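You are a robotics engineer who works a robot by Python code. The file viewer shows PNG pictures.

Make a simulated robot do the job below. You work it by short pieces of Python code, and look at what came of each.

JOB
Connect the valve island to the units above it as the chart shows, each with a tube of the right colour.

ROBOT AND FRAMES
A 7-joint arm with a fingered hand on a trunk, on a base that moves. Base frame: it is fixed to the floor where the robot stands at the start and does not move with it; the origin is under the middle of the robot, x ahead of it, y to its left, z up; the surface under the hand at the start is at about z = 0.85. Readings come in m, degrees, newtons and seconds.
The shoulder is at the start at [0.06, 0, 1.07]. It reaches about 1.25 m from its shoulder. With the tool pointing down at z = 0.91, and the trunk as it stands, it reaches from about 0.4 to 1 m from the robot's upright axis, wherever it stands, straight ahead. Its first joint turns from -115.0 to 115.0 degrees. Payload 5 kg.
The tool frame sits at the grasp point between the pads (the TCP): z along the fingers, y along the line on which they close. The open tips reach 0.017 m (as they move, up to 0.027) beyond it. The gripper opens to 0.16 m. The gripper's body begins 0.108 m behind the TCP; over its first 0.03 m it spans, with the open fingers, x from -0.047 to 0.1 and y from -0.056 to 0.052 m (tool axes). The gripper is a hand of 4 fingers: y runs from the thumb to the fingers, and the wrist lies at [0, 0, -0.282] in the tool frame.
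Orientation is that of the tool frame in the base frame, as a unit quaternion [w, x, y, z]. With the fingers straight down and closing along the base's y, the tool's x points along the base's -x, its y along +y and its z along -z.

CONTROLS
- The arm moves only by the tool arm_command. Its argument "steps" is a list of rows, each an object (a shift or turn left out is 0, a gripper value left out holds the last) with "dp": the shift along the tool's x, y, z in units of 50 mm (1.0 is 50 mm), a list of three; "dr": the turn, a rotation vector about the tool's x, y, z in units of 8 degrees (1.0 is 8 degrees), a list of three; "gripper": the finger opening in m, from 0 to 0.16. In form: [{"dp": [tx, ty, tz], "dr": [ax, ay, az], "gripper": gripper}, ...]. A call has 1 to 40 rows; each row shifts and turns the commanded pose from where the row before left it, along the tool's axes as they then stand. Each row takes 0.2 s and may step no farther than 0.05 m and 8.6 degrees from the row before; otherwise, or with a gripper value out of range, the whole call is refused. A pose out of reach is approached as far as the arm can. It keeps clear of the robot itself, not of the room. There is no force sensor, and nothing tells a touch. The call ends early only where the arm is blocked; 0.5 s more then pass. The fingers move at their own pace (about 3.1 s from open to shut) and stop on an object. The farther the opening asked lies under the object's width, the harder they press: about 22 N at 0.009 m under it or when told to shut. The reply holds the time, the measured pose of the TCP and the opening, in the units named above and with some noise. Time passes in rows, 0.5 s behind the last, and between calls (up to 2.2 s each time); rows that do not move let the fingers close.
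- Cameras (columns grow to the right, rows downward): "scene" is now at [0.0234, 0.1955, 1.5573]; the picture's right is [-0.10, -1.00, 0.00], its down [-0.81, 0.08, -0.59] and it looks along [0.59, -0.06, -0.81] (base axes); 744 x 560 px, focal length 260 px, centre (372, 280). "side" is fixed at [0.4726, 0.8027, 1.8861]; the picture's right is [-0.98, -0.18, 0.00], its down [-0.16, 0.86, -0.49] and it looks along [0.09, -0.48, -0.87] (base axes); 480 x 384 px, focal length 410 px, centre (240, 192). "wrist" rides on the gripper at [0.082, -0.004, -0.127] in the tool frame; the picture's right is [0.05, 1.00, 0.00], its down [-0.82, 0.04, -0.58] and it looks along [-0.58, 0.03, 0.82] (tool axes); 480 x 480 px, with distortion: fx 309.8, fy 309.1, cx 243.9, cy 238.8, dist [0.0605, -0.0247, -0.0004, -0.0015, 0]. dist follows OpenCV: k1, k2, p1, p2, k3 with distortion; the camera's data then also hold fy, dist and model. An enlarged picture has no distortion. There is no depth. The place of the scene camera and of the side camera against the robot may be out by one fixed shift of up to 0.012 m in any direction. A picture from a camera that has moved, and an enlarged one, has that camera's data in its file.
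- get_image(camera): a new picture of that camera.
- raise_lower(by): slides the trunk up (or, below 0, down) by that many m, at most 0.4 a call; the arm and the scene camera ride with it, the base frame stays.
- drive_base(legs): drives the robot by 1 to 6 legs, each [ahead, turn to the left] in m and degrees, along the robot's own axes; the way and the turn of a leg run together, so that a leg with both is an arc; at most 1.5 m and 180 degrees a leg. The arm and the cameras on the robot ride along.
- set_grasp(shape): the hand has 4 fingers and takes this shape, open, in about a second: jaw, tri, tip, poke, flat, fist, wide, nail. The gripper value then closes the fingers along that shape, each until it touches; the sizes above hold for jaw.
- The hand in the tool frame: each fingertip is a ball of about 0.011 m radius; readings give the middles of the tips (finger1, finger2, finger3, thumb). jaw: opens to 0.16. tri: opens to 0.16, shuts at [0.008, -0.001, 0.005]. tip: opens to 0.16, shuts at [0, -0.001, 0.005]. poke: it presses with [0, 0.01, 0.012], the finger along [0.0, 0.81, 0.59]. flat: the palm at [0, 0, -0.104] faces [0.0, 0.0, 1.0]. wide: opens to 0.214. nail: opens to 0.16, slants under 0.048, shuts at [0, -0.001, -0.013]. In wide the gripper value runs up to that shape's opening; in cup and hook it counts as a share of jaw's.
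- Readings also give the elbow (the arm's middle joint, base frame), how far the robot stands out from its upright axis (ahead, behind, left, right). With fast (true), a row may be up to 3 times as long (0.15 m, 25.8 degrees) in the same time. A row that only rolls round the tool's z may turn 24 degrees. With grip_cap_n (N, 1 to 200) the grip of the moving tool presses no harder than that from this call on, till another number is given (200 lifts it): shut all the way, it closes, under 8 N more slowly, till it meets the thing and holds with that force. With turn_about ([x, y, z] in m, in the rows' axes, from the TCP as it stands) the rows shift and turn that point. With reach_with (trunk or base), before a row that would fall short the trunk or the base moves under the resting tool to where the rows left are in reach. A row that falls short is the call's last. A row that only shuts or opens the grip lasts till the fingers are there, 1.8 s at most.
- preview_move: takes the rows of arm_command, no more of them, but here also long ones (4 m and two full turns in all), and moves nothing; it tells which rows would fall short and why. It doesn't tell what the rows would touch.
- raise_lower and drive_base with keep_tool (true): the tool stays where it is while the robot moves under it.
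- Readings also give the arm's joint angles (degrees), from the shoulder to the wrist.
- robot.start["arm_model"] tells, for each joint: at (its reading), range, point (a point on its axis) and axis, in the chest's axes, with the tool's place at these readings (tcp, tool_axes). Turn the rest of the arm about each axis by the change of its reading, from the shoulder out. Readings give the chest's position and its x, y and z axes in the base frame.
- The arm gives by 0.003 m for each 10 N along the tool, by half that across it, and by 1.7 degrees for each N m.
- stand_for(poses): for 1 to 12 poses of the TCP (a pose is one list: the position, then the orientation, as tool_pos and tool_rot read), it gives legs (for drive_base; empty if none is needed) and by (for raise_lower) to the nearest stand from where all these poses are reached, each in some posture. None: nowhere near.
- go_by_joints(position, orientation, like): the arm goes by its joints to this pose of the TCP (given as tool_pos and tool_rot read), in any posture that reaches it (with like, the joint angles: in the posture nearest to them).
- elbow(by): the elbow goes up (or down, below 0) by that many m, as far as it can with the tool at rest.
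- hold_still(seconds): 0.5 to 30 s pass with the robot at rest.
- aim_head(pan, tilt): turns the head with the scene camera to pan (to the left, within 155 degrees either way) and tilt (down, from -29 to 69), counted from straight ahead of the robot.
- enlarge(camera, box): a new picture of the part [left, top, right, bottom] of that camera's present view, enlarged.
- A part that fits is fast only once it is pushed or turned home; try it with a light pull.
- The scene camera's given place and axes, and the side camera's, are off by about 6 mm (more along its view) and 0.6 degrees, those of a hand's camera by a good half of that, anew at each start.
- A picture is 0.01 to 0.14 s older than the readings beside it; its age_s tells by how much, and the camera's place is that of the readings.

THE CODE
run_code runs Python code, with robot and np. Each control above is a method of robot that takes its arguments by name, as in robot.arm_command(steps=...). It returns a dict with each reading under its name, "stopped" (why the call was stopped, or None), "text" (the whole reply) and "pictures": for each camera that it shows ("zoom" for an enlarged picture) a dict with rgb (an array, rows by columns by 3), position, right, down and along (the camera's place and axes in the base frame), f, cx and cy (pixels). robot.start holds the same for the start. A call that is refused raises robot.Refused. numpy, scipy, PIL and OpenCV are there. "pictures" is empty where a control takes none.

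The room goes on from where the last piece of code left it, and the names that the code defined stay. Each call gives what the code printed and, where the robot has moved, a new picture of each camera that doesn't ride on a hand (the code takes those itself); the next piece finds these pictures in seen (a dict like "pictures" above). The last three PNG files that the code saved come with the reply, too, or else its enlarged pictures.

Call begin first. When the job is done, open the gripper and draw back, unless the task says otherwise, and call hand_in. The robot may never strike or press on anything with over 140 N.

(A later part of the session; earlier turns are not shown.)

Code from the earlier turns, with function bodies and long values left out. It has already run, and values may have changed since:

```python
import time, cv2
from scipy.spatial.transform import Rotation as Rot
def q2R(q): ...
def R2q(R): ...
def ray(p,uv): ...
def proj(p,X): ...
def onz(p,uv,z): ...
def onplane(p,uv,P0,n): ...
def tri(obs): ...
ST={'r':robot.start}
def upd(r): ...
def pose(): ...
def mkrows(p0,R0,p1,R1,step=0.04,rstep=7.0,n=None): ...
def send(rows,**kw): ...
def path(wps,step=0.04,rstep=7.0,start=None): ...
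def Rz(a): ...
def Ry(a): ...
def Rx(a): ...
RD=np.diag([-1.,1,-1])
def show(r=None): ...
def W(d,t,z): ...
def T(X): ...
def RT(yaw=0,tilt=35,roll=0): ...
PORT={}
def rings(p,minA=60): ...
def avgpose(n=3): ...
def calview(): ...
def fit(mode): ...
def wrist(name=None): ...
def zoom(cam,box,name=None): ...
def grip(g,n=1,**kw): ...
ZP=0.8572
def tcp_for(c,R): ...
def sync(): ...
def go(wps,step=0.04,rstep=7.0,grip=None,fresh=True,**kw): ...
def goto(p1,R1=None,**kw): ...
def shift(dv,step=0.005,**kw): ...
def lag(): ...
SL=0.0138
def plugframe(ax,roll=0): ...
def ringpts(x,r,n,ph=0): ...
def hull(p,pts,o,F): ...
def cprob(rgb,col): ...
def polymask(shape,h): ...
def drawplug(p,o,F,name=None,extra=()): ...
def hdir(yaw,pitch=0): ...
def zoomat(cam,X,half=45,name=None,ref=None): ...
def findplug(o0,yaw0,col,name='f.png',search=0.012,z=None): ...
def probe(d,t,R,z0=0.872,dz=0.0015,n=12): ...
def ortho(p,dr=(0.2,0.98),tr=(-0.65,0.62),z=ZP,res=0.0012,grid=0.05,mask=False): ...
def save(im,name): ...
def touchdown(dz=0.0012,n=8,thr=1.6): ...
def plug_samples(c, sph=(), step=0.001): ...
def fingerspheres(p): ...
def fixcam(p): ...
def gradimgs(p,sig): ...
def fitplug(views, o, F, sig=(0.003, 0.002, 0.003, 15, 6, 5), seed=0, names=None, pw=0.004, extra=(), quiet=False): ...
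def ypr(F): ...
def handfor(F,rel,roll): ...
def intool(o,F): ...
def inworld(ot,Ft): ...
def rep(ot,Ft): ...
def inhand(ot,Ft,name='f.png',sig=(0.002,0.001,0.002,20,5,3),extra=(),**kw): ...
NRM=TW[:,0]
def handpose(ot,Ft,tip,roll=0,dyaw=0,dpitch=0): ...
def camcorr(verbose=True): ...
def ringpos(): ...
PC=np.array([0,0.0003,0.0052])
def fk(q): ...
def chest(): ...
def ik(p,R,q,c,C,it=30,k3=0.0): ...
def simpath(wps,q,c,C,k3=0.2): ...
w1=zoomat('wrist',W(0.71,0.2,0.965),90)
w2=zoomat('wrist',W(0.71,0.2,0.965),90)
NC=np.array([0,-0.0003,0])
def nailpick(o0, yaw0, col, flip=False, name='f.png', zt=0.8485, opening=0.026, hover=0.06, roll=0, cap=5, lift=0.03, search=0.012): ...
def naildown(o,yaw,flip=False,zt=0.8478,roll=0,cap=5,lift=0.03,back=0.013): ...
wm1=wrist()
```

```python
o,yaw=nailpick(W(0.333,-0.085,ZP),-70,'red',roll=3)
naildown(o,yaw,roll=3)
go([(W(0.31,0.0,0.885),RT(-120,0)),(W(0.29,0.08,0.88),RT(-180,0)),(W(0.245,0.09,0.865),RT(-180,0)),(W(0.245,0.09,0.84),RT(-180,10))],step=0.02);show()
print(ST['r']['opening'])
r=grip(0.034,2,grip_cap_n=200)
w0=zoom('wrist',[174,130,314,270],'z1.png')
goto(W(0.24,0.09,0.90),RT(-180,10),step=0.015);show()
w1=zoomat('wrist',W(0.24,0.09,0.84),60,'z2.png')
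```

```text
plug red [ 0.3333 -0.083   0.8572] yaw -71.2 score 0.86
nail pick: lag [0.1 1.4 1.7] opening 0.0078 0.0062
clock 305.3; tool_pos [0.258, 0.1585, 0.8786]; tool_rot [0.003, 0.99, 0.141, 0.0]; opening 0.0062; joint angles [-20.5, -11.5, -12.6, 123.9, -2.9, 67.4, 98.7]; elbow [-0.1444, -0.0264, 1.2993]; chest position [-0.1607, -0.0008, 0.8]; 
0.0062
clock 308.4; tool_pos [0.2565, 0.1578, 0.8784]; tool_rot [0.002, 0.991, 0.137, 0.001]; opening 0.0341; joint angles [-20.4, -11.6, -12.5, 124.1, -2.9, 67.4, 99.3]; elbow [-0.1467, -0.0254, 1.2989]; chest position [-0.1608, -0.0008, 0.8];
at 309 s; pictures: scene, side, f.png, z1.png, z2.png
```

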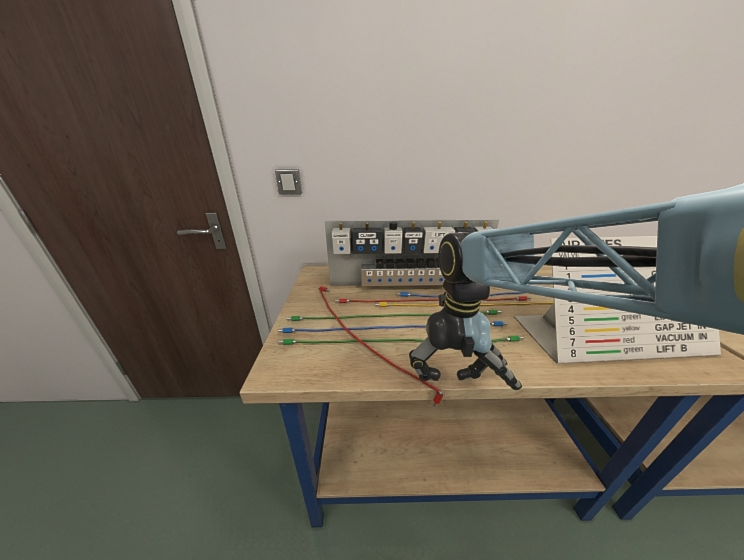

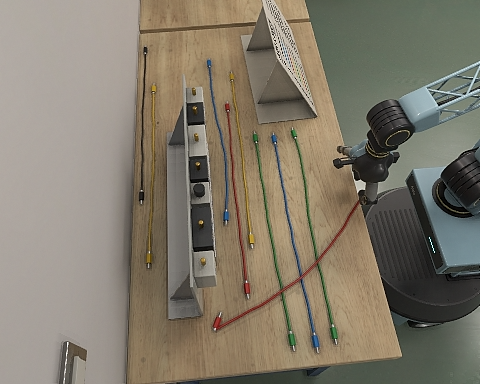

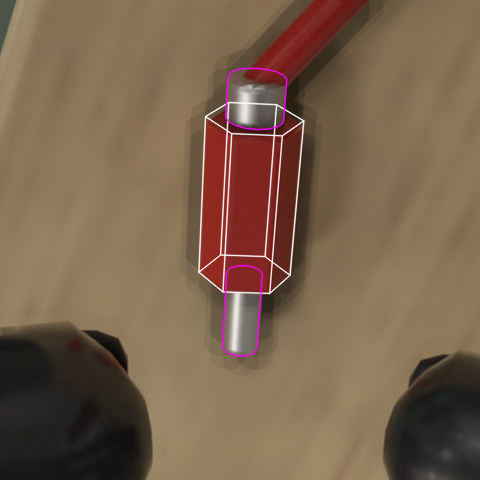

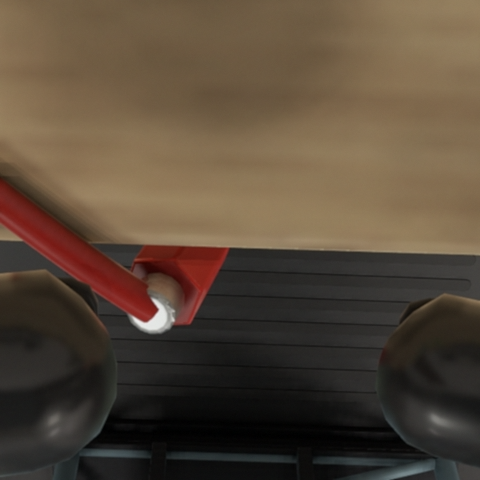

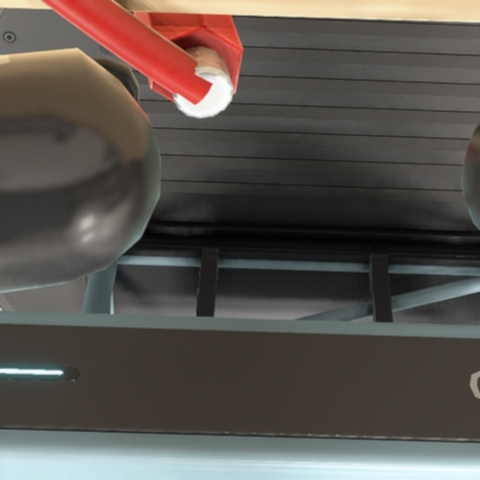

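```python
print(ST['r']['text'])
class Short(Exception): pass
def send(rows,**kw):
    for i in range(0,len(rows),40):
        r=upd(robot.arm_command(steps=rows[i:i+40],**kw))
        if r['stopped'] or 'out of reach' in r['text']:
            sync();show();raise Short(str(r['stopped'])+' | '+' '.join(l for l in r['text'].split('\n') if 'reach' in l or 'block' in l))
    return r
p,R=pose();goto(p+W(0.03,0,0.06),R)
r=upd(robot.drive_base(legs=[[-0.12,0]],keep_tool=True));show()
z1=zoomat('scene',W(0.28,0.11,0.83),47,'z1.png')
z2=zoomat('side',W(0.28,0.11,0.83),32,'z2.png')
```

```text
clock: 308.4
tool_pos: [0.2565, 0.1578, 0.8784]
tool_rot: [0.002, 0.991, 0.137, 0.001]
opening: 0.0341
shape: nail
fingertips: [[0.0294, 0.1239, -0.0151], [-0.0001, 0.027, -0.0119], [-0.0303, 0.1249, -0.0155], [-0.0002, -0.0305, -0.0142]]
joint angles: [-20.4, -11.6, -12.5, 124.1, -2.9, 67.4, 99.3]
elbow: [-0.1467, -0.0254, 1.2989]
out of reach, approached as far as the arm can: row 1 (row 1: the arm would meet the robot's body; short by 0.014 m and 2.0 degrees)
joints allow a turn about the tool's z of: [0.0, -40.0]
trunk travel left (down, up): [-0.155, 0.835]
robot x, y, heading: [-0.1616, -0.0039, 15.7]
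stands out: [0.551, 0.31, 0.35, 0.35]
chest position: [-0.1608, -0.0008, 0.8]
chest axes: [[0.9623, 0.2721, 0.0001], [-0.2721, 0.9623, -0.0001], [-0.0001, 0.0, 1.0]]
head pan, tilt: [0.0, 28.0]
clock 315.8; tool_pos [0.2861, 0.1661, 0.9387]; tool_rot [0.002, 0.991, 0.136, 0.0]; opening 0.0341; joint angles [-17.4, 4.3, -14.1, 100.4, 0.9, 75.5, 93.1]; elbow [-0.1466, 0.0177, 1.2942]; chest position [-0.2753, -0.0324, 0.8004];
at 317 s; pictures: scene, side, z1.png, z2.png
```

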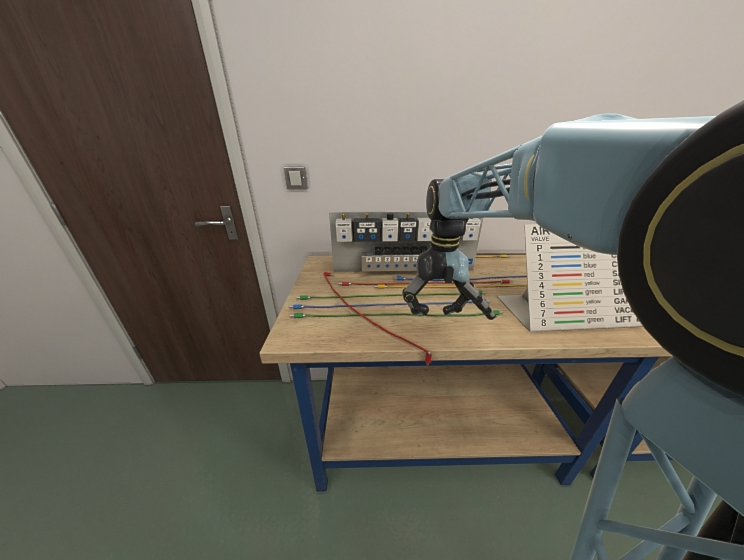

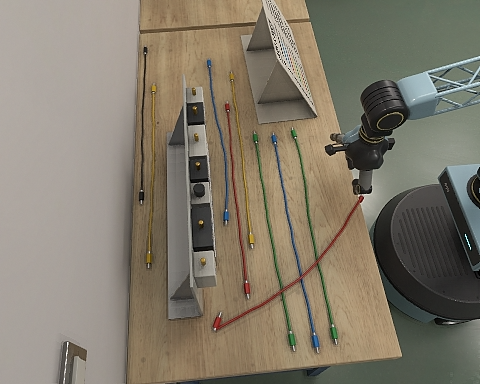

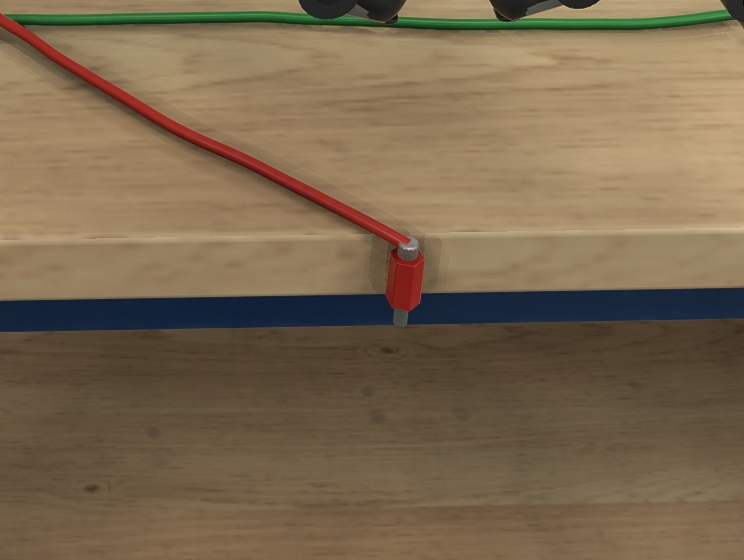

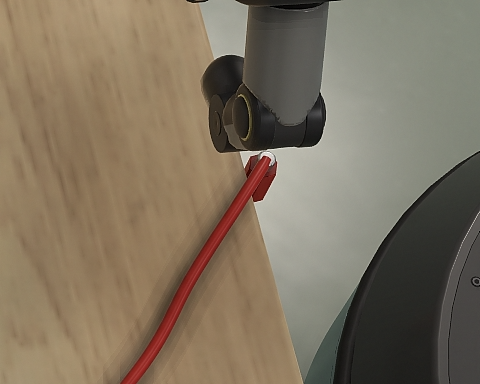

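```python
go([(W(0.36,0.12,1.0),RT(-90,0)),(W(0.42,0.25,1.02),RT(0,0))])
r=upd(robot.drive_base(legs=[[0.10,0]],keep_tool=True))
r=upd(robot.raise_lower(by=0.08,keep_tool=True));print(T(ST['r']['chest position']))
goto(W(0.60,0.45,1.0),RT(0,-5),grip=0.1);grip(0.1);show()
wm1=wrist();save(ortho(wm1,(0.5,0.8),(0.28,0.56),res=0.0006,grid=0.025),'m1.png')
```

```text
[-0.1734  0.0454  0.8797]
clock 330.3; tool_pos [0.4511, 0.5993, 1.0012]; tool_rot [-0.043, -0.14, 0.989, -0.004]; opening 0.0988; joint angles [-26.7, 45.6, 7.0, 39.5, -2.3, 99.3, -58.9]; elbow [0.1614, 0.2765, 1.2005]; chest position [-0.1792, -0.0055, 0.8802];
at 330 s; pictures: scene, side, m1.png
```

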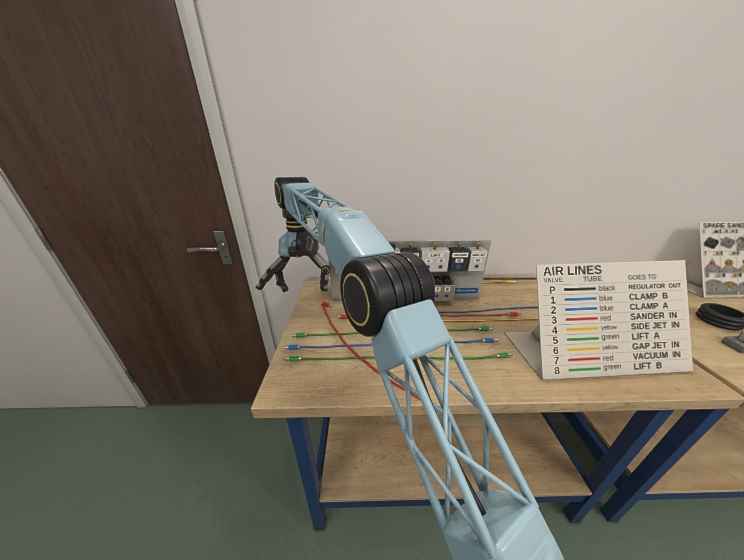

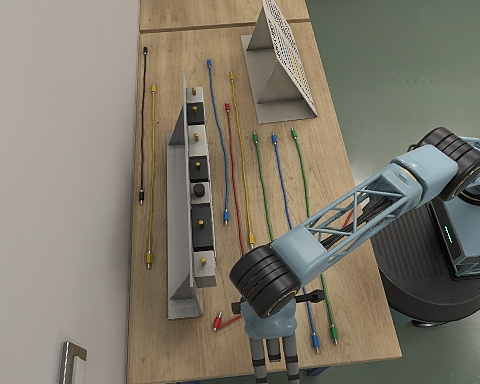

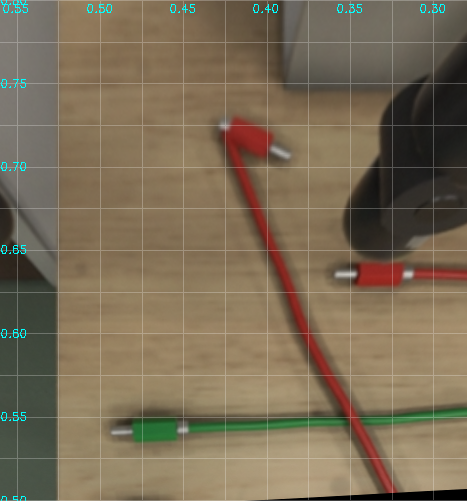

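```python
go([(W(0.48,0.3,0.99),RT(-40,0)),(W(0.37,0.18,0.93),RT(-135,0))],grip=0.03);grip(0.03);show()
wm1=wrist('w.png');save(ortho(wm1,(0.26,0.48),(0.06,0.32),res=0.0005,grid=0.025,z=0.853),'m1.png')
def tubeat(p,X,col,rad=0.02,z=0.8532):
    # centre and heading of the tube near X, from one picture
    c=T(X);res=0.0004;im=ortho(p,(c[0]-rad,c[0]+rad),(c[1]-rad,c[1]+rad),z=z,res=res,grid=0);m=cprob(im,col)>0.5
    v,u=np.nonzero(m);P=np.stack([c[0]+rad-v*res,c[1]+rad-u*res],1);P=P[np.linalg.norm(P-c[:2],axis=1)<rad]
    m0=P.mean(0);U,S,V=np.linalg.svd(P-m0,full_matrices=False);a=V[0];q=m0+a*((c[:2]-m0)@a)
    print('tube',q,'heading',np.degrees(np.arctan2(a[1],a[0])).round(1),'spread',(S/np.sqrt(len(P))*1000).round(1))
    return W(q[0],q[1],z),np.degrees(np.arctan2(a[1],a[0]))
tubeat(wm1,W(0.345,0.165,0.853),'red',0.025)
```

```text
clock 335.0; tool_pos [0.3052, 0.2762, 0.93]; tool_rot [0.003, 0.858, 0.513, 0.001]; opening 0.0302; joint angles [-27.1, 3.1, -11.2, 113.1, 0.2, 63.9, 59.9]; elbow [-0.0644, 0.0538, 1.3749]; chest position [-0.1793, -0.0056, 0.8801]; 
tube [0.3388 0.1695] heading -126.3 spread [13.7  1.4]
at 335 s; pictures: scene, side, w.png, m1.png
```

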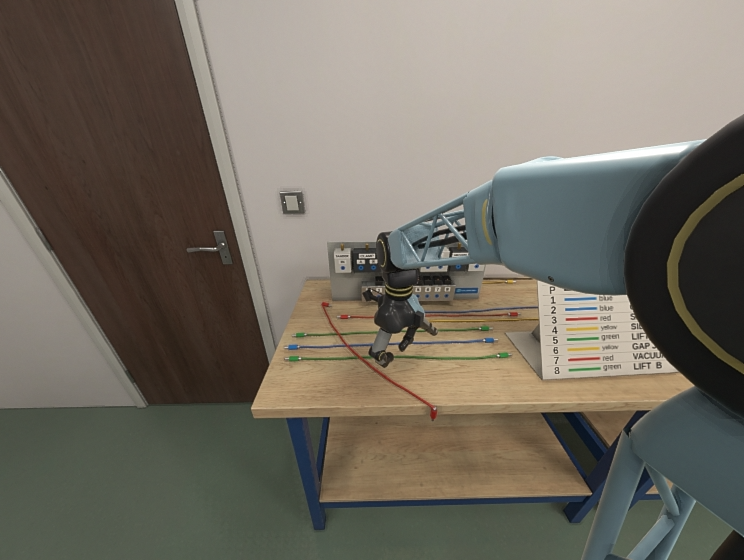

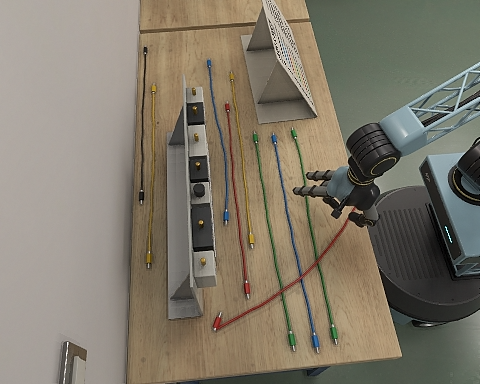

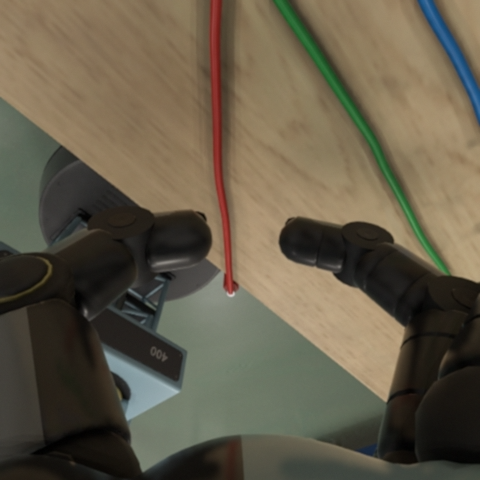

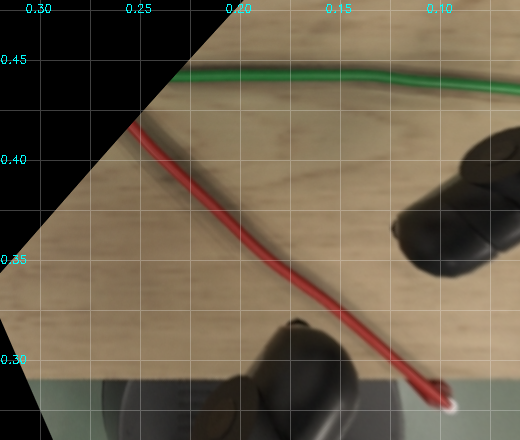

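```python
X,h=tubeat(wm1,W(0.32,0.144,0.853),'red',0.02)
if h>0: h-=180
grip(0.02)
naildown(X,h,roll=3,back=0,lift=0.06)
wm1=wrist('w.png');print(ST['r']['fingertips'])
```

```text
tube [0.3193 0.1446] heading -130.4 spread [11.5  1.4]
nail pick: lag [-0.9 -0.   1.4] opening 0.0 0.0
[[0.0299, 0.0997, 0.0017], [0.0004, 0.0082, -0.0112], [-0.0301, 0.1015, 0.0028], [-0.0008, -0.0137, -0.0138]]
at 343 s; pictures: scene, side, w.png
```

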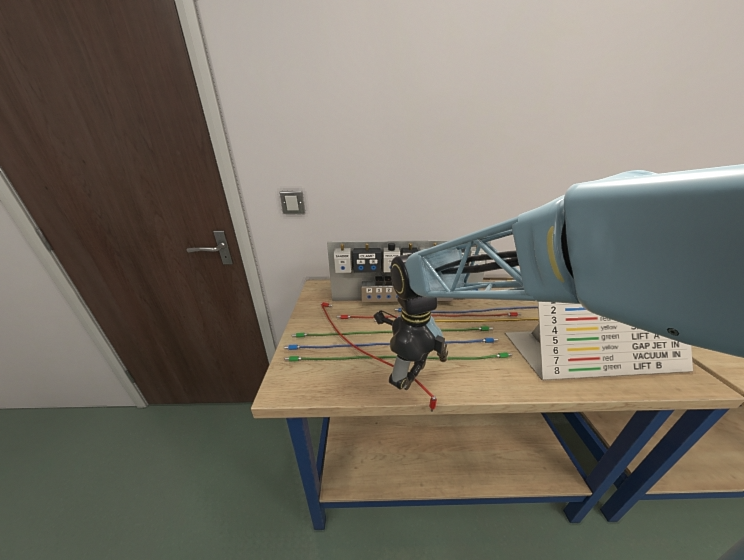

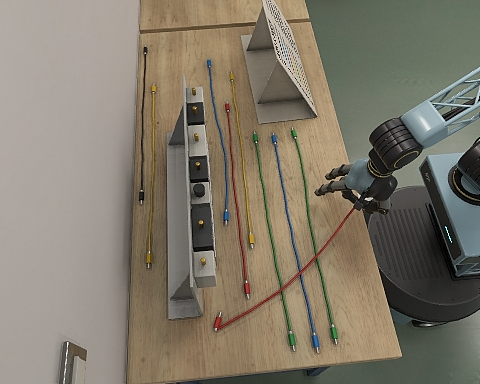

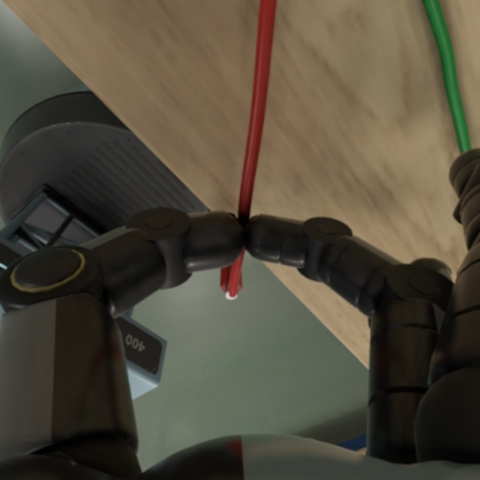

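```python
go([(W(0.33,0.14,0.94),RT(-130,0)),(W(0.37,0.02,0.94),RT(-100,0)),(W(0.37,-0.09,0.94),RT(-90,0))],step=0.02)
zoomat('scene',W(0.37,-0.1,0.9),60,'z1.png')
go([(W(0.37,-0.08,0.905),RT(-90,0)),(W(0.37,-0.04,0.856),RT(-90,0,3))],step=0.01)
grip(0.025,2,grip_cap_n=200)
goto(W(0.37,-0.04,0.93),RT(-90,0),step=0.02);wm1=wrist('w.png')
```

```text
at 355 s; pictures: scene, side, z1.png, w.png
```

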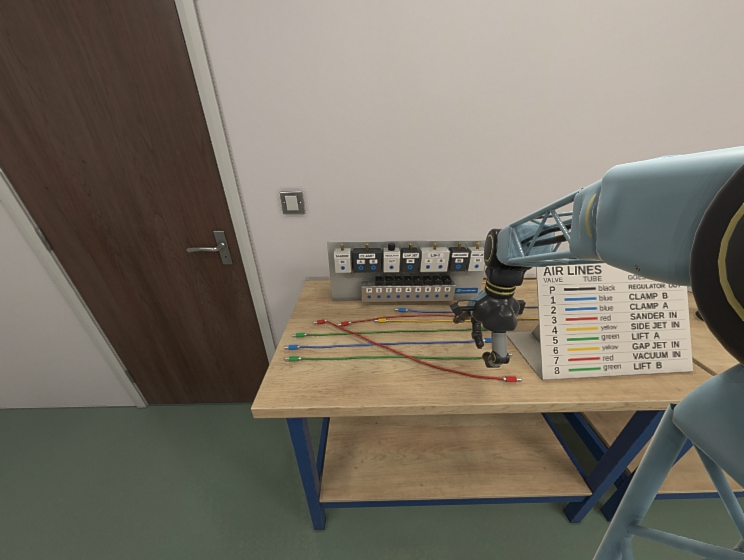

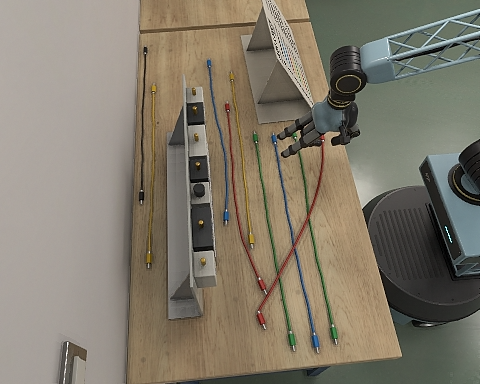

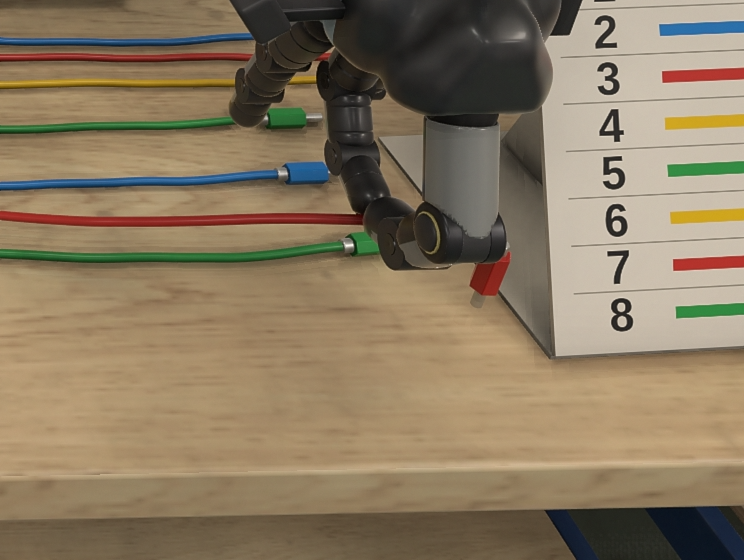

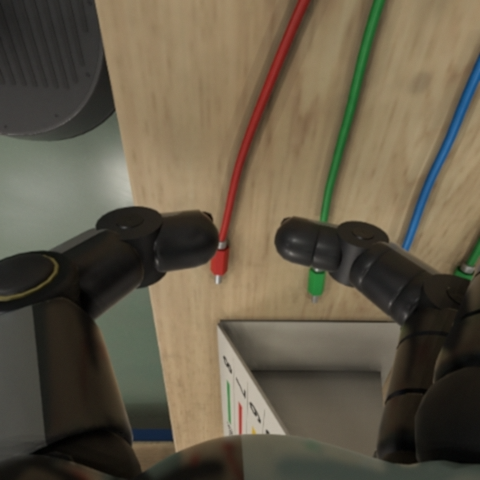

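```python
go([(W(0.42,0.15,0.97),RT(-20,0)),(W(0.56,0.40,0.95),RT(80,0))]);show()
wm1=wrist();save(ortho(wm1,(0.45,0.72),(0.25,0.55),res=0.0006,grid=0.025),'m1.png')
```

```text
clock 360.5; tool_pos [0.4256, 0.5407, 0.9508]; tool_rot [0.003, 0.745, -0.667, 0.0]; opening 0.0246; joint angles [-23.8, 32.3, 7.7, 69.2, -4.2, 79.0, -139.6]; elbow [0.1069, 0.2066, 1.2788]; chest position [-0.1793, -0.006, 0.8792];
at 360 s; pictures: scene, side, m1.png
```

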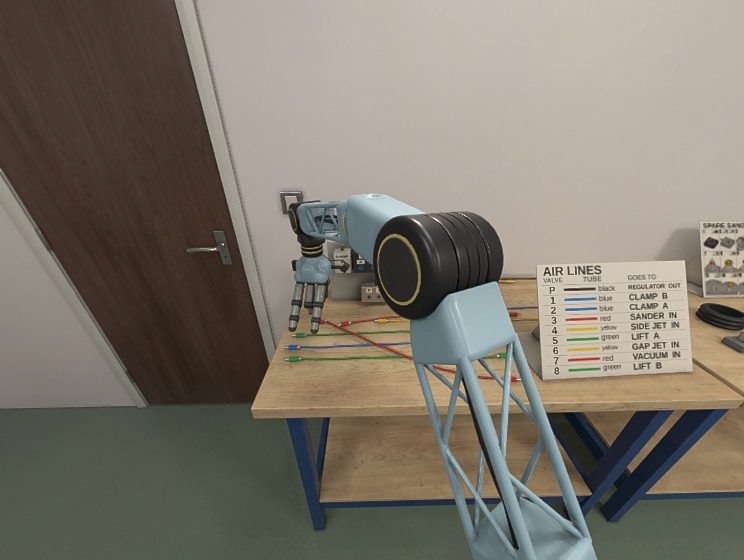

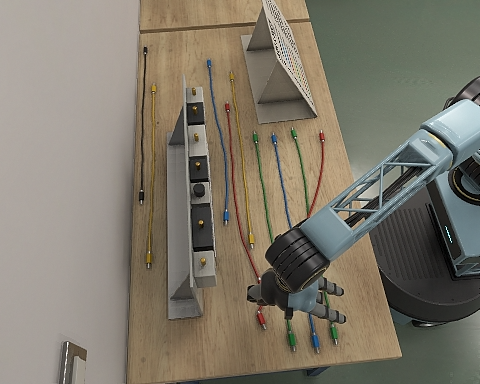

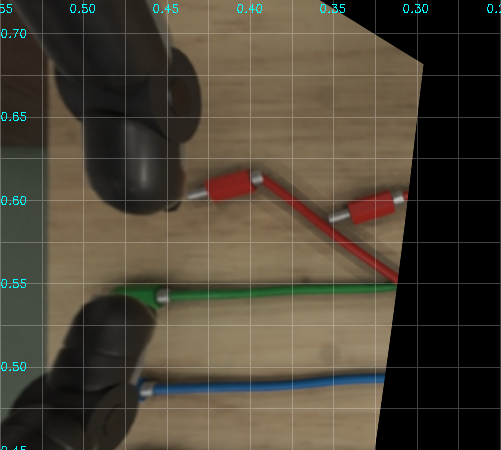

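```python
o,yaw=nailpick(W(0.606,0.425,ZP),103,'red',roll=4)
naildown(o,yaw,roll=4,lift=0.04)
go([(W(0.50,0.50,0.895),RT(95,0)),(W(0.38,0.555,0.89),RT(90,0)),(W(0.365,0.57,0.86),RT(90,0)),(W(0.365,0.572,0.843),RT(90,-10))],step=0.015);show()
r=grip(0.034,2,grip_cap_n=200)
w0=zoom('wrist',[174,130,314,270],'z1.png')
goto(W(0.365,0.575,0.90),RT(90,-5),step=0.015)
goto(W(0.39,0.56,0.93),RT(90,15),step=0.015)
zoomat('scene',W(0.365,0.55,0.84),47,'z2.png')
```

```text
plug red [0.6067 0.4242 0.8572] yaw 104.9 score 0.9
nail pick: lag [ 0.9 -0.9  2.2] opening 0.0078 0.006
clock 374.9; tool_pos [0.1908, 0.6514, 0.8409]; tool_rot [0.053, 0.797, -0.598, 0.071]; opening 0.0059; joint angles [-26.7, 38.7, 38.6, 80.9, -28.6, 78.4, -111.3]; elbow [0.109, 0.2602, 1.246]; chest position [-0.1797, -0.0048, 0.879];
at 380 s; pictures: scene, side, f.png, z1.png, z2.png
```

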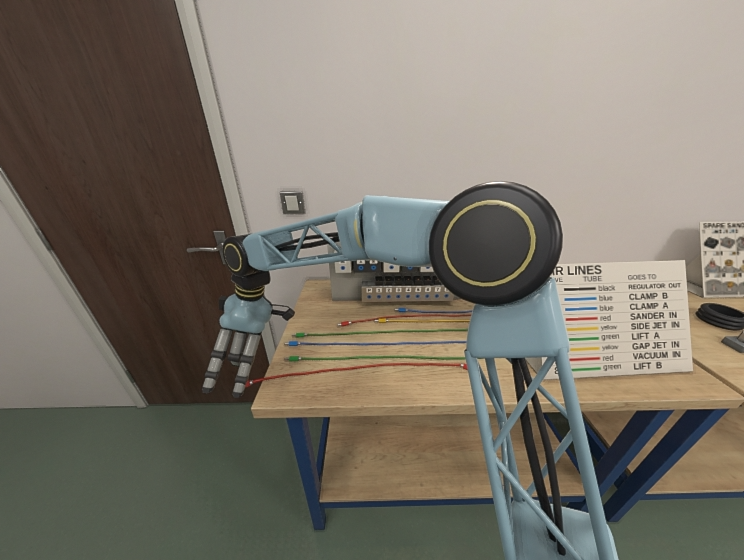

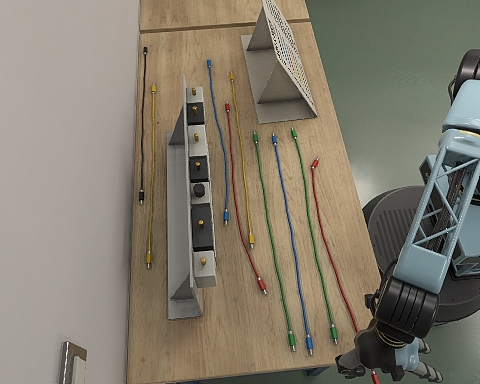

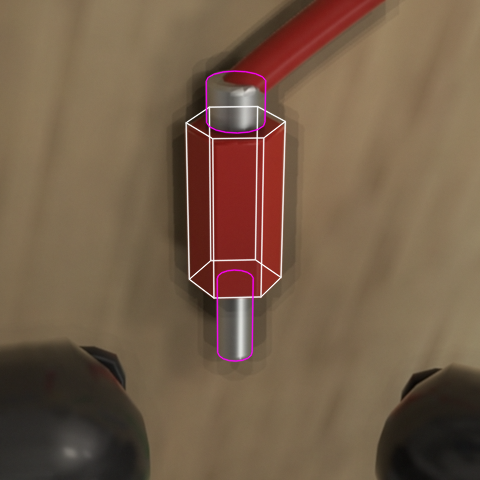

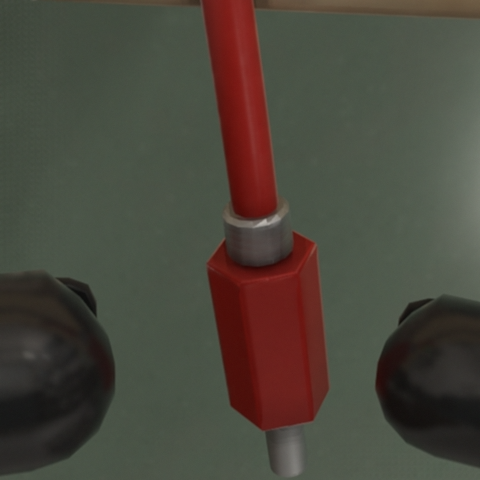

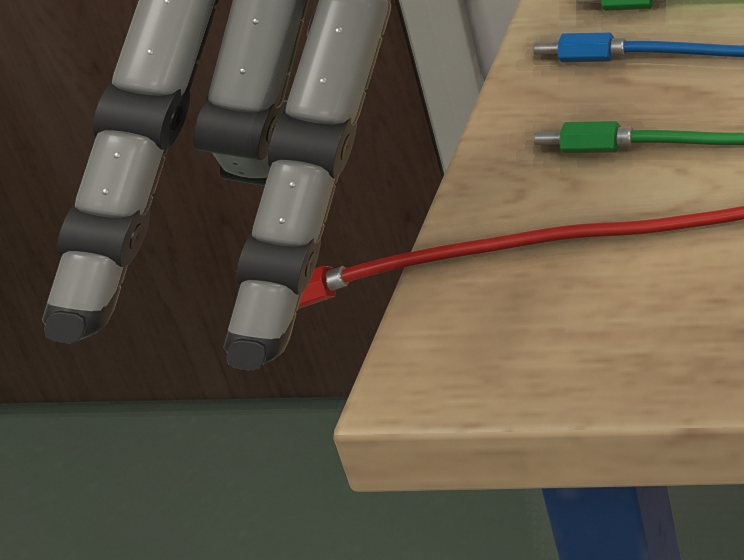

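```python
upd(robot.set_grasp(shape='tip'));grip(0.03,2)
X=W(0.362,0.572,0.838)
w1=zoomat('wrist',X,45)
goto(W(0.39,0.585,0.89),RT(90,35,25));show()
w2=zoomat('wrist',X,50)
o,F=fitplug([w1,w2],W(0.36,0.585,0.833),plugframe(hdir(97,-20)),sig=(0.004,0.004,0.005,25,8,6),names='f.png',pw=0.002)
```

```text
clock 385.7; tool_pos [0.211, 0.6704, 0.8883]; tool_rot [-0.012, 0.705, -0.61, -0.361]; opening 0.0297; joint angles [5.0, 43.6, 59.4, 89.7, 6.3, 55.1, -133.3]; elbow [0.226, 0.1143, 1.2248]; chest position [-0.1796, -0.0051, 0.879]; 
fit [0.359  0.5865 0.8389] [ 99.8 -14.1  -5.8] score 0.459
at 386 s; pictures: scene, side, f.png
```

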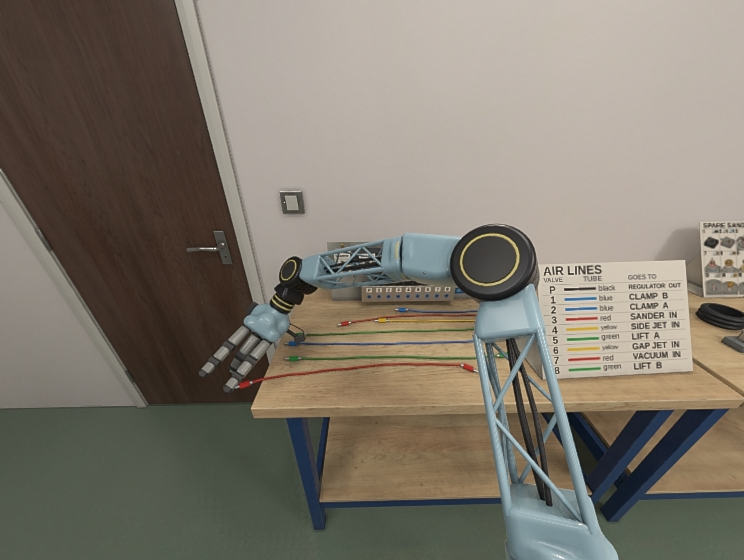

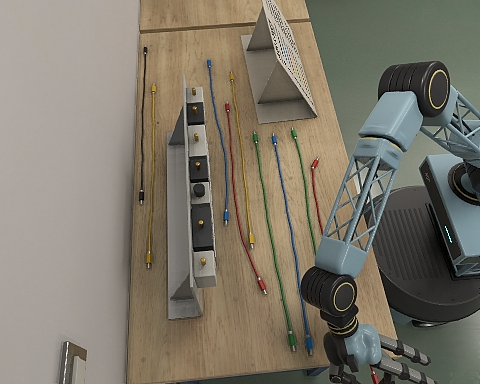

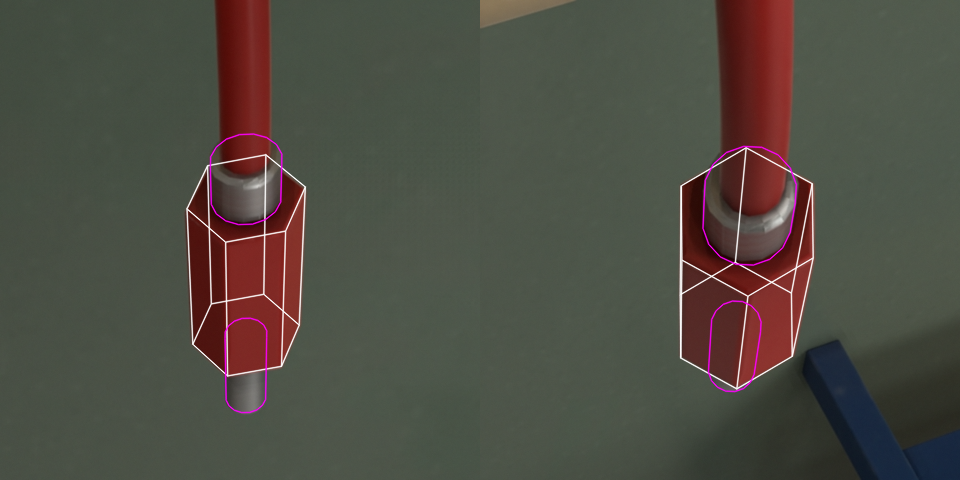

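```python
def chain(pts,n=4):
    o=[]
    for a,b in zip(pts[:-1],pts[1:]):
        for s in np.arange(n)/n: o.append(np.array(a)*(1-s)+np.array(b)*s)
    return o+[np.array(pts[-1])]
def handmodel(opening=0.013,shape='tip',squeezed=False):
    h=(opening-0.013)/2;S={}
    if shape=='tip':
        S['finger']=chain([(0,.0168+h,.006,.0108),(0,.0424+h*.85,-.0103,.0118),(0,.0677+h*.5,-.053,.0128),(0,.055,-.12,.014)])+[np.array((0,.015+h,.016,.004))]
        S['thumb']=chain([(0,-.0192-h,.004,.0125),(0,-.0295-h*.85,-.0205,.0138),(0,-.0526-h*.5,-.06,.017),(0,-.026,-.123,.016)])+[np.array((0,-.026-h,.014,.004))]
    else:
        S['finger']=chain([(0,.0168+h,-.012,.0108),(0,.048+h*.85,-.018,.0118),(0,.079+h*.5,-.055,.0128),(0,.055,-.12,.014)])
        S['thumb']=chain([(0,-.0192-h,-.014,.0125),(0,-.044-h*.85,-.023,.0138),(0,-.067-h*.5,-.064,.017),(0,-.026,-.123,.016)])
    y,z=(.094,.004) if squeezed else (.124,-.014)
    for nm,x in (('idleR',.03),('idleF',-.03)): S[nm]=chain([(x,y,z,.0108),(x,(y+.055)/2+.002,(z-.12)/2,.0128),(x,.055,-.12,.014)])
    S['palm']=[np.array((x,y,z,.025)) for x in (-.023,0,.023) for y in (-.031,0,.03,.05) for z in (-.133,-.155)]
    S['cam']=chain([(.05,-.004,-.15,.01),(.087,-.004,-.135,.018)],2);S['block']=[np.array((-.06,0,-.14,.014))]
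    S['wrist']=chain([(0,0,-.17,.04),(0,0,-.23,.035),(0,0,-.282,.06)],3)
    return {k:np.array(v) for k,v in S.items()}
BOX={'table':(.288,.935,-1.5,.526,.81,.8495),'island':(.707,.755,-.072,.271,.86,.937),'coils':(.715,.755,-.058,.221,.937,.957),'units':(.7066,.755,-.165,.363,.996,1.085),'pins':(.722,.745,-.145,.345,1.085,1.108),'plate':(.752,.762,-.19,.39,.85,1.103),'supp':(.76,.84,-.19,.39,.85,1.0),'chart':(.345,.45,-.64,-.195,.85,1.115),'chartb':(.45,.56,-.56,-.27,.85,1.0),'wall':(.94,1.2,-2,2,0,2.5)}
def clear(p,R,opening=0.013,shape='tip',squeezed=False,n=3,skip=()):
    out=[]
    for k,S in handmodel(opening,shape,squeezed).items():
        X=T(p+S[:,:3]@R.T)
        for b,B in BOX.items():
            if (k,b) in skip or b in skip: continue
            lo=np.array(B[0::2]);hi=np.array(B[1::2]);q=np.maximum(lo-X,X-hi);d=np.linalg.norm(np.maximum(q,0),axis=1)+np.minimum(q.max(1),0)-S[:,3]
            out.append((round(float(d.min())*1000,1),k,b))
    return sorted(out)[:n]
def flatroll(F,want=25):
    r=ypr(F)[2]+30;return r+60*np.round((want-r)/60)
BACK=0.019
def regrasp_pose(o,F,rel,want=25,back=BACK,dz=0):
    R=plugframe(F[:,0])@Rx(flatroll(F,want))@Ry(-rel)@RD;up=(plugframe(F[:,0])@Rx(flatroll(F,want)))[:,2]
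    return o-F[:,0]*back+up*dz-R@PC,R,up
for rel in (45,50,55):
    p,R,up=regrasp_pose(o,F,rel);print(rel,clear(p,R,0.026))
for rel in (45,50,55):
  for roll in (25,30,35,40):
    R=RT(0,rel,roll);p=PORT['5']-NRM*BACK-R@PC;print(rel,roll,clear(p,R,squeezed=True),clear(p,R,n=1))
for roll in (0,25,35,45,55):
    R=RT(0,50,roll);p=PORT['GAP']-NRM*BACK-R@PC;print('up',roll,clear(p,R,squeezed=True),clear(p,R,n=1))
```

```text
45 [(10.1, 'thumb', 'table'), (28.1, 'finger', 'table'), (46.1, 'idleR', 'table')]
50 [(5.4, 'thumb', 'table'), (27.2, 'finger', 'table'), (34.9, 'cam', 'table')]
55 [(0.8, 'thumb', 'table'), (22.5, 'cam', 'table'), (26.3, 'finger', 'table')]
45 25 [(-4.2, 'idleF', 'coils'), (6.6, 'idleF', 'island'), (7.3, 'thumb', 'island')] [(7.3, 'thumb', 'island')]
45 30 [(-3.2, 'idleF', 'coils'), (7.3, 'thumb', 'island'), (7.4, 'finger', 'island')] [(3.5, 'idleF', 'units')]
45 35 [(0.9, 'idleF', 'coils'), (7.3, 'thumb', 'island'), (7.4, 'finger', 'island')] [(0.3, 'idleF', 'units')]
45 40 [(5.5, 'idleF', 'coils'), (7.3, 'thumb', 'island'), (7.4, 'finger', 'island')] [(0.2, 'idleF', 'units')]
50 25 [(-2.2, 'idleF', 'coils'), (6.7, 'finger', 'island'), (7.4, 'thumb', 'island')] [(6.7, 'finger', 'island')]
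50 30 [(-0.7, 'idleF', 'coils'), (6.7, 'finger', 'island'), (7.4, 'thumb', 'island')] [(5.7, 'idleF', 'units')]
50 35 [(3.2, 'idleF', 'coils'), (6.7, 'finger', 'island'), (7.4, 'thumb', 'island')] [(3.3, 'idleF', 'units')]
50 40 [(6.7, 'finger', 'island'), (7.4, 'thumb', 'island'), (7.6, 'idleF', 'coils')] [(3.2, 'idleF', 'units')]
55 25 [(-0.0, 'idleF', 'coils'), (6.1, 'finger', 'island'), (7.5, 'thumb', 'island')] [(6.1, 'finger', 'island')]
55 30 [(1.8, 'idleF', 'coils'), (6.1, 'finger', 'island'), (7.5, 'thumb', 'island')] [(6.1, 'finger', 'island')]
55 35 [(5.5, 'idleF', 'coils'), (6.1, 'finger', 'island'), (7.5, 'thumb', 'island')] [(6.1, 'finger', 'island')]
55 40 [(6.1, 'finger', 'island'), (7.5, 'thumb', 'island'), (9.6, 'idleF', 'coils')] [(6.1, 'finger', 'island')]
up 0 [(-10.3, 'idleF', 'units'), (6.6, 'finger', 'units'), (7.3, 'thumb', 'units')] [(3.5, 'idleF', 'units')]
up 25 [(-10.3, 'idleF', 'units'), (6.6, 'finger', 'units'), (7.3, 'thumb', 'units')] [(6.6, 'finger', 'units')]
up 35 [(-7.8, 'idleF', 'units'), (5.1, 'idleF', 'pins'), (6.6, 'finger', 'units')] [(6.6, 'finger', 'units')]
up 45 [(2.0, 'idleF', 'units'), (5.1, 'idleF', 'pins'), (6.6, 'finger', 'units')] [(6.6, 'finger', 'units')]
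up 55 [(5.1, 'idleF', 'pins'), (6.6, 'finger', 'units'), (7.3, 'thumb', 'units')] [(6.6, 'finger', 'units')]
at 386 s; pictures: none, as the robot has not moved
```

```python
def fitq(o,F,sig=(0.0012,0.0015,0.0015,6,3,3),name=None,extra=()):
    z=zoom('wrist',[194,160,294,260]);return fitplug([z],o,F,sig=sig,names=name,quiet=True,extra=extra)
def regrasp(o,F,rel=52,want=25,dz=0.0,cap=22,tol=0.0005,name='g.png',back=BACK):
    p,R,up=regrasp_pose(o,F,rel,want,back,dz);c=clear(p,R,0.026);print(c)
    assert c[0][0]>-1
    goto(p-R[:,2]*0.012+up*0.012,R,grip=0.026,grip_cap_n=200);goto(p,R,step=0.008)
    for i in range(6):
        o,F=fitq(o,F,name=name);tp,tR=pose();e=o-F[:,0]*back+up*dz-(tp+tR@PC);ea,ey,eu=e@F[:,0],e@tR[:,1],e@up
        print('  centre err axial %.1f side %.1f up %.1f'%(ea*1e3,ey*1e3,eu*1e3),ypr(F))
        if abs(eu)<tol and abs(ey)<0.0015 and abs(ea)<0.002: break
        shift(e*0.8)
    ot,Ft=intool(o,F)
    r=grip(0.0,1,grip_cap_n=cap);print('closed',r['opening'],r['fingertips'])
    return ot,Ft
def inhand(ot,Ft,name='f.png',sig=(0.001,0.0012,0.0012,8,4,3),extra=(),**kw):
    assert ST['r']['opening']>0.007,'plug lost'
    z=zoom('wrist',[199,165,289,255]);o,F=inworld(ot,Ft)
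    o,F=fitplug([z],o,F,sig=sig,names=name,extra=extra,quiet=True,**kw);ot,Ft=intool(o,F);rep(ot,Ft);return ot,Ft
def rep(ot,Ft):
    a=Ft[:,0];y=np.array([0,1.,0])-a*a[1];y/=np.linalg.norm(y);B=np.stack([a,y,np.cross(a,y)],1);c=B.T@(PC-ot);M=B.T@Ft
    print('in hand t=%.0f op %.4f: rel %.1f side %.1f roll %.0f pinch at'%(ST['r']['clock'],ST['r']['opening'],np.degrees(np.arctan2(a[2],-a[0])),np.degrees(np.arcsin(a[1])),np.degrees(np.arctan2(M[2,1],M[1,1]))),(c*1000).round(1),'tip',((ot+a*SL)*1000).round(1))
ot,Ft=regrasp(o,F,cap=15)
ot,Ft=inhand(ot,Ft,'f1.png')
p,R=pose();goto(p+W(0,0,0.04),R,step=0.01);ot,Ft=inhand(ot,Ft,None)
for i in range(3):
    upd(robot.hold_still(seconds=5));ot,Ft=inhand(ot,Ft,'f2.png')
print(ST['r']['fingertips'])
```

```text
[(3.6, 'thumb', 'table'), (26.8, 'finger', 'table'), (30.0, 'cam', 'table')]
  centre err axial 0.9 side 0.8 up 0.5 [103.1 -16.1  -5.1]
  centre err axial -1.1 side -0.1 up 0.9 [102.  -17.6  -5.1]
  centre err axial -0.2 side -0.4 up 0.3 [102.2 -17.2  -5. ]
closed 0.0085 [[0.03, 0.1124, -0.0056], [-0.0004, 0.0155, 0.0065], [-0.0303, 0.1122, -0.0052], [0.0002, -0.015, 0.0041]]
in hand t=390 op 0.0085: rel 56.2 side 0.2 roll -33 pinch at [-18.2  -1.1  -0.7] tip [-18.4   1.4  31.4]
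in hand t=392 op 0.0086: rel 56.2 side 0.4 roll -33 pinch at [-18.   -1.1  -0.6] tip [-18.2   1.6  31.3]
in hand t=397 op 0.0084: rel 56.2 side 0.4 roll -33 pinch at [-17.9  -1.1  -0.6] tip [-18.1   1.6  31.2]
in hand t=402 op 0.0075: rel 55.9 side 0.8 roll -32 pinch at [-17.8  -0.7  -0.6] tip [-18.2   1.4  31.1]
in hand t=407 op 0.0075: rel 55.9 side 0.8 roll -32 pinch at [-17.8  -0.7  -0.5] tip [-18.1   1.4  31. ]
[[0.03, 0.0953, 0.0037], [-0.0004, 0.0155, 0.0065], [-0.0296, 0.0942, 0.0048], [-0.0003, -0.0163, 0.0046]]
at 407 s; pictures: scene, side, g.png, f1.png, f2.png
```

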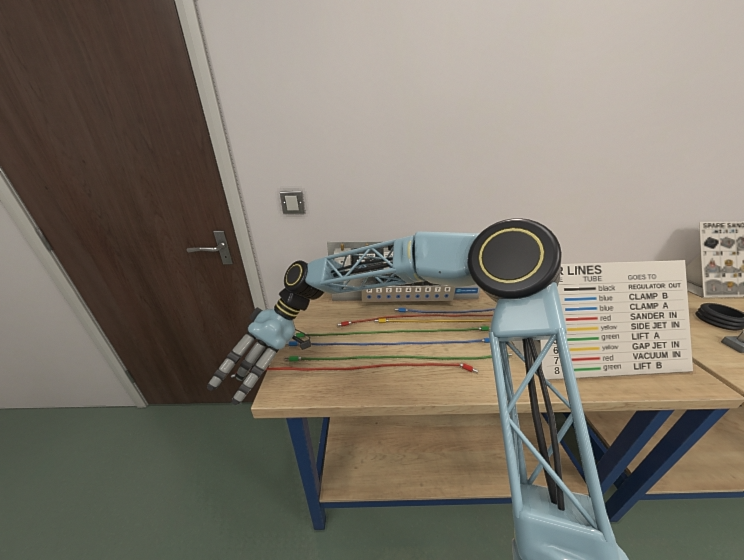

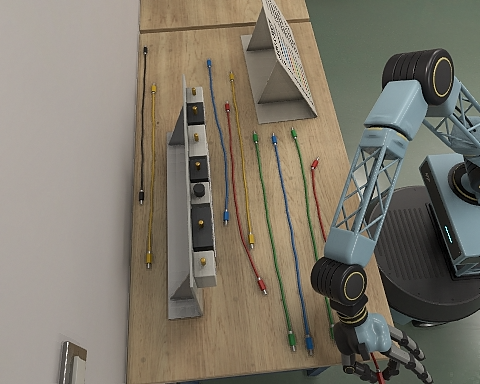

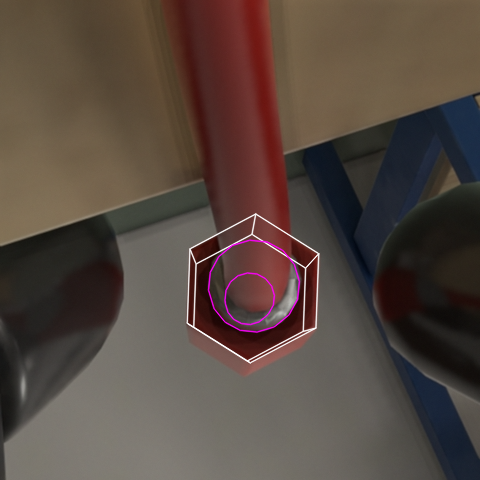

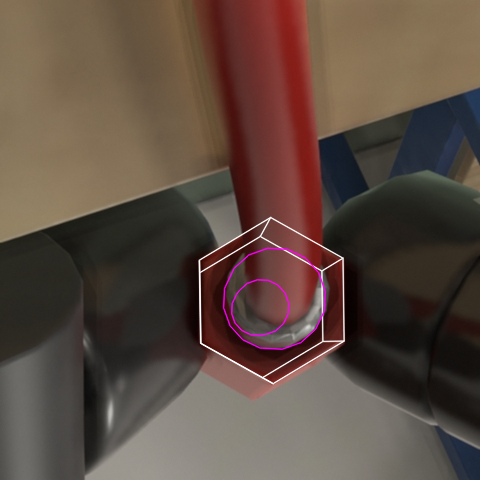

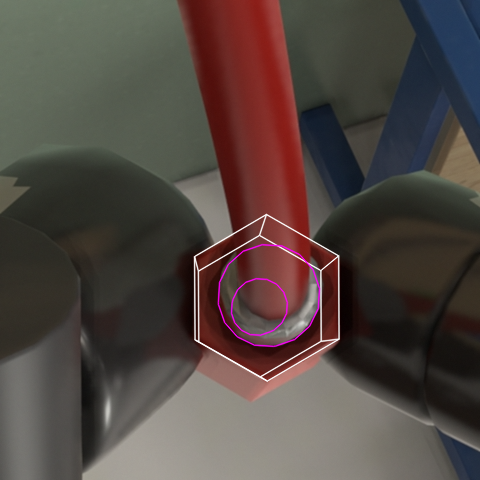

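```python
def fitplug(views,o,F,sig=(0.003,0.002,0.003,15,6,5),seed=0,names=None,pw=0.004,extra=(),quiet=False,minel=None):
    rng=np.random.default_rng(seed);sg=np.array(sig,float);sg[3:]=np.radians(sg[3:]);mu=np.zeros(6);C=np.eye(6)
    def mk(x): x=x*sg;return o+F@x[:3],F@Rot.from_rotvec(x[3:]).as_matrix()
    for lev,mm in enumerate((0.0007,0.0004,0.0002,0.00012) if not minel else (0.0004,0.00025,0.00015,0.00012)):
        oc,Fc=mk(mu);data=[]
        for p in views:
            dist=np.linalg.norm(p['position']-oc);s=max(1.0,mm*p['f']/dist);c=Fc.T@(p['position']-oc)
            if minel:
                up=Fc.T@(-p['tR'][:,0]);up[0]=0;up/=np.linalg.norm(up);c=c+up*max(0,0.022-c@up)
            P,Tn,Wt=plug_samples(c,[(Fc.T@(c_-oc),r) for c_,r in fingerspheres(p)])
            t=proj(p,oc+(P+Tn*1e-4)@Fc.T)-proj(p,oc+P@Fc.T);t/=np.linalg.norm(t,axis=1)[:,None]+1e-12
            data.append((p,gradimgs(p,s),P,np.stack([t[:,1]**2,-2*t[:,0]*t[:,1],t[:,0]**2],1),Wt))
        def score(Xs):
            x=Xs*sg;Fs=F@Rot.from_rotvec(x[:,3:]).as_matrix();os_=o+x[:,:3]@F.T;tot=0;wt=0;pen=0
            for p,G_,P,N,Wt in data:
                uv=proj(p,(os_[:,None,:]+np.einsum('nij,pj->npi',Fs,P)).reshape(-1,3)).reshape(len(x),-1,2)-0.5
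                g=cv2.remap(G_,uv[...,0].astype(np.float32),uv[...,1].astype(np.float32),cv2.INTER_LINEAR)
                m=np.sqrt(np.maximum((g*N[None]).sum(-1),0));tot=tot+((m/(m+(0.8 if not minel else 0.4)))*Wt).sum(1);wt+=Wt.sum()
                if minel:
                    a=Fs[:,:,0];u=-p['tR'][:,0][None]+a*(a@p['tR'][:,0])[:,None];u/=np.linalg.norm(u,axis=1)[:,None]
                    pen=pen+np.maximum(0,minel-((p['position']-os_)*u).sum(1))*100
            return tot/wt-pw*(Xs**2).sum(1)-pen
        for it in range(7):
            Xs=rng.multivariate_normal(mu,C,2500 if lev==0 and it<3 else 700);Xs[0]=mu;sc=score(Xs);e=Xs[np.argsort(-sc)[:40]]
            dm=e.mean(0)-mu;mu=e.mean(0);C=0.7*(np.cov(e.T)+0.3*np.outer(dm,dm))+0.3*C+1e-6*np.eye(6)
        C=C*3+np.eye(6)*0.002
    oc,Fc=mk(mu);ST['score']=sc.max()
    if names:
        ims=[drawplug(p,oc,Fc,None,extra) for p in views];save(np.hstack([cv2.resize(i,(int(i.shape[1]*480/i.shape[0]),480)) for i in ims]),names)
    if not quiet: print('fit',T(oc),ypr(Fc),'score %.3f'%sc.max())
    return oc,Fc
def fitq(o,F,sig=(0.0012,0.0015,0.0015,6,3,3),name=None,extra=()):
    z=zoom('wrist',[194,160,294,260]);return fitplug([z],o,F,sig=sig,names=name,quiet=True,extra=extra,minel=0.013)
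def inhand(ot,Ft,name='f.png',sig=(0.001,0.0012,0.0012,8,4,3),extra=(),**kw):
    assert ST['r']['opening']>0.006,'plug lost'
    z=zoom('wrist',[199,165,289,255]);o,F=inworld(ot,Ft)
    o,F=fitplug([z],o,F,sig=sig,names=name,extra=extra,quiet=True,minel=0.013,**kw);ot,Ft=intool(o,F);rep(ot,Ft);return ot,Ft
Ft0=RD.T@Ry(51)@Rz(-2)@Rx(-30);ot0=PC+Ft0[:,0]*0.0185
for s in range(3): ot,Ft=inhand(ot0,Ft0,'f.png',seed=s);print(ST['score'])
```

```text
in hand t=407 op 0.0075: rel 50.0 side -0.9 roll -33 pinch at [-18.1  -0.5  -1.4] tip [-21.6   0.3  28.7]
0.6566142594484686
in hand t=407 op 0.0075: rel 50.0 side -0.9 roll -33 pinch at [-18.1  -0.5  -1.4] tip [-21.6   0.3  28.7]
0.6584900627491833
in hand t=407 op 0.0075: rel 50.0 side -0.9 roll -32 pinch at [-18.1  -0.5  -1.4] tip [-21.5   0.3  28.7]
0.6593463011316792
at 407 s; pictures: f.png
```

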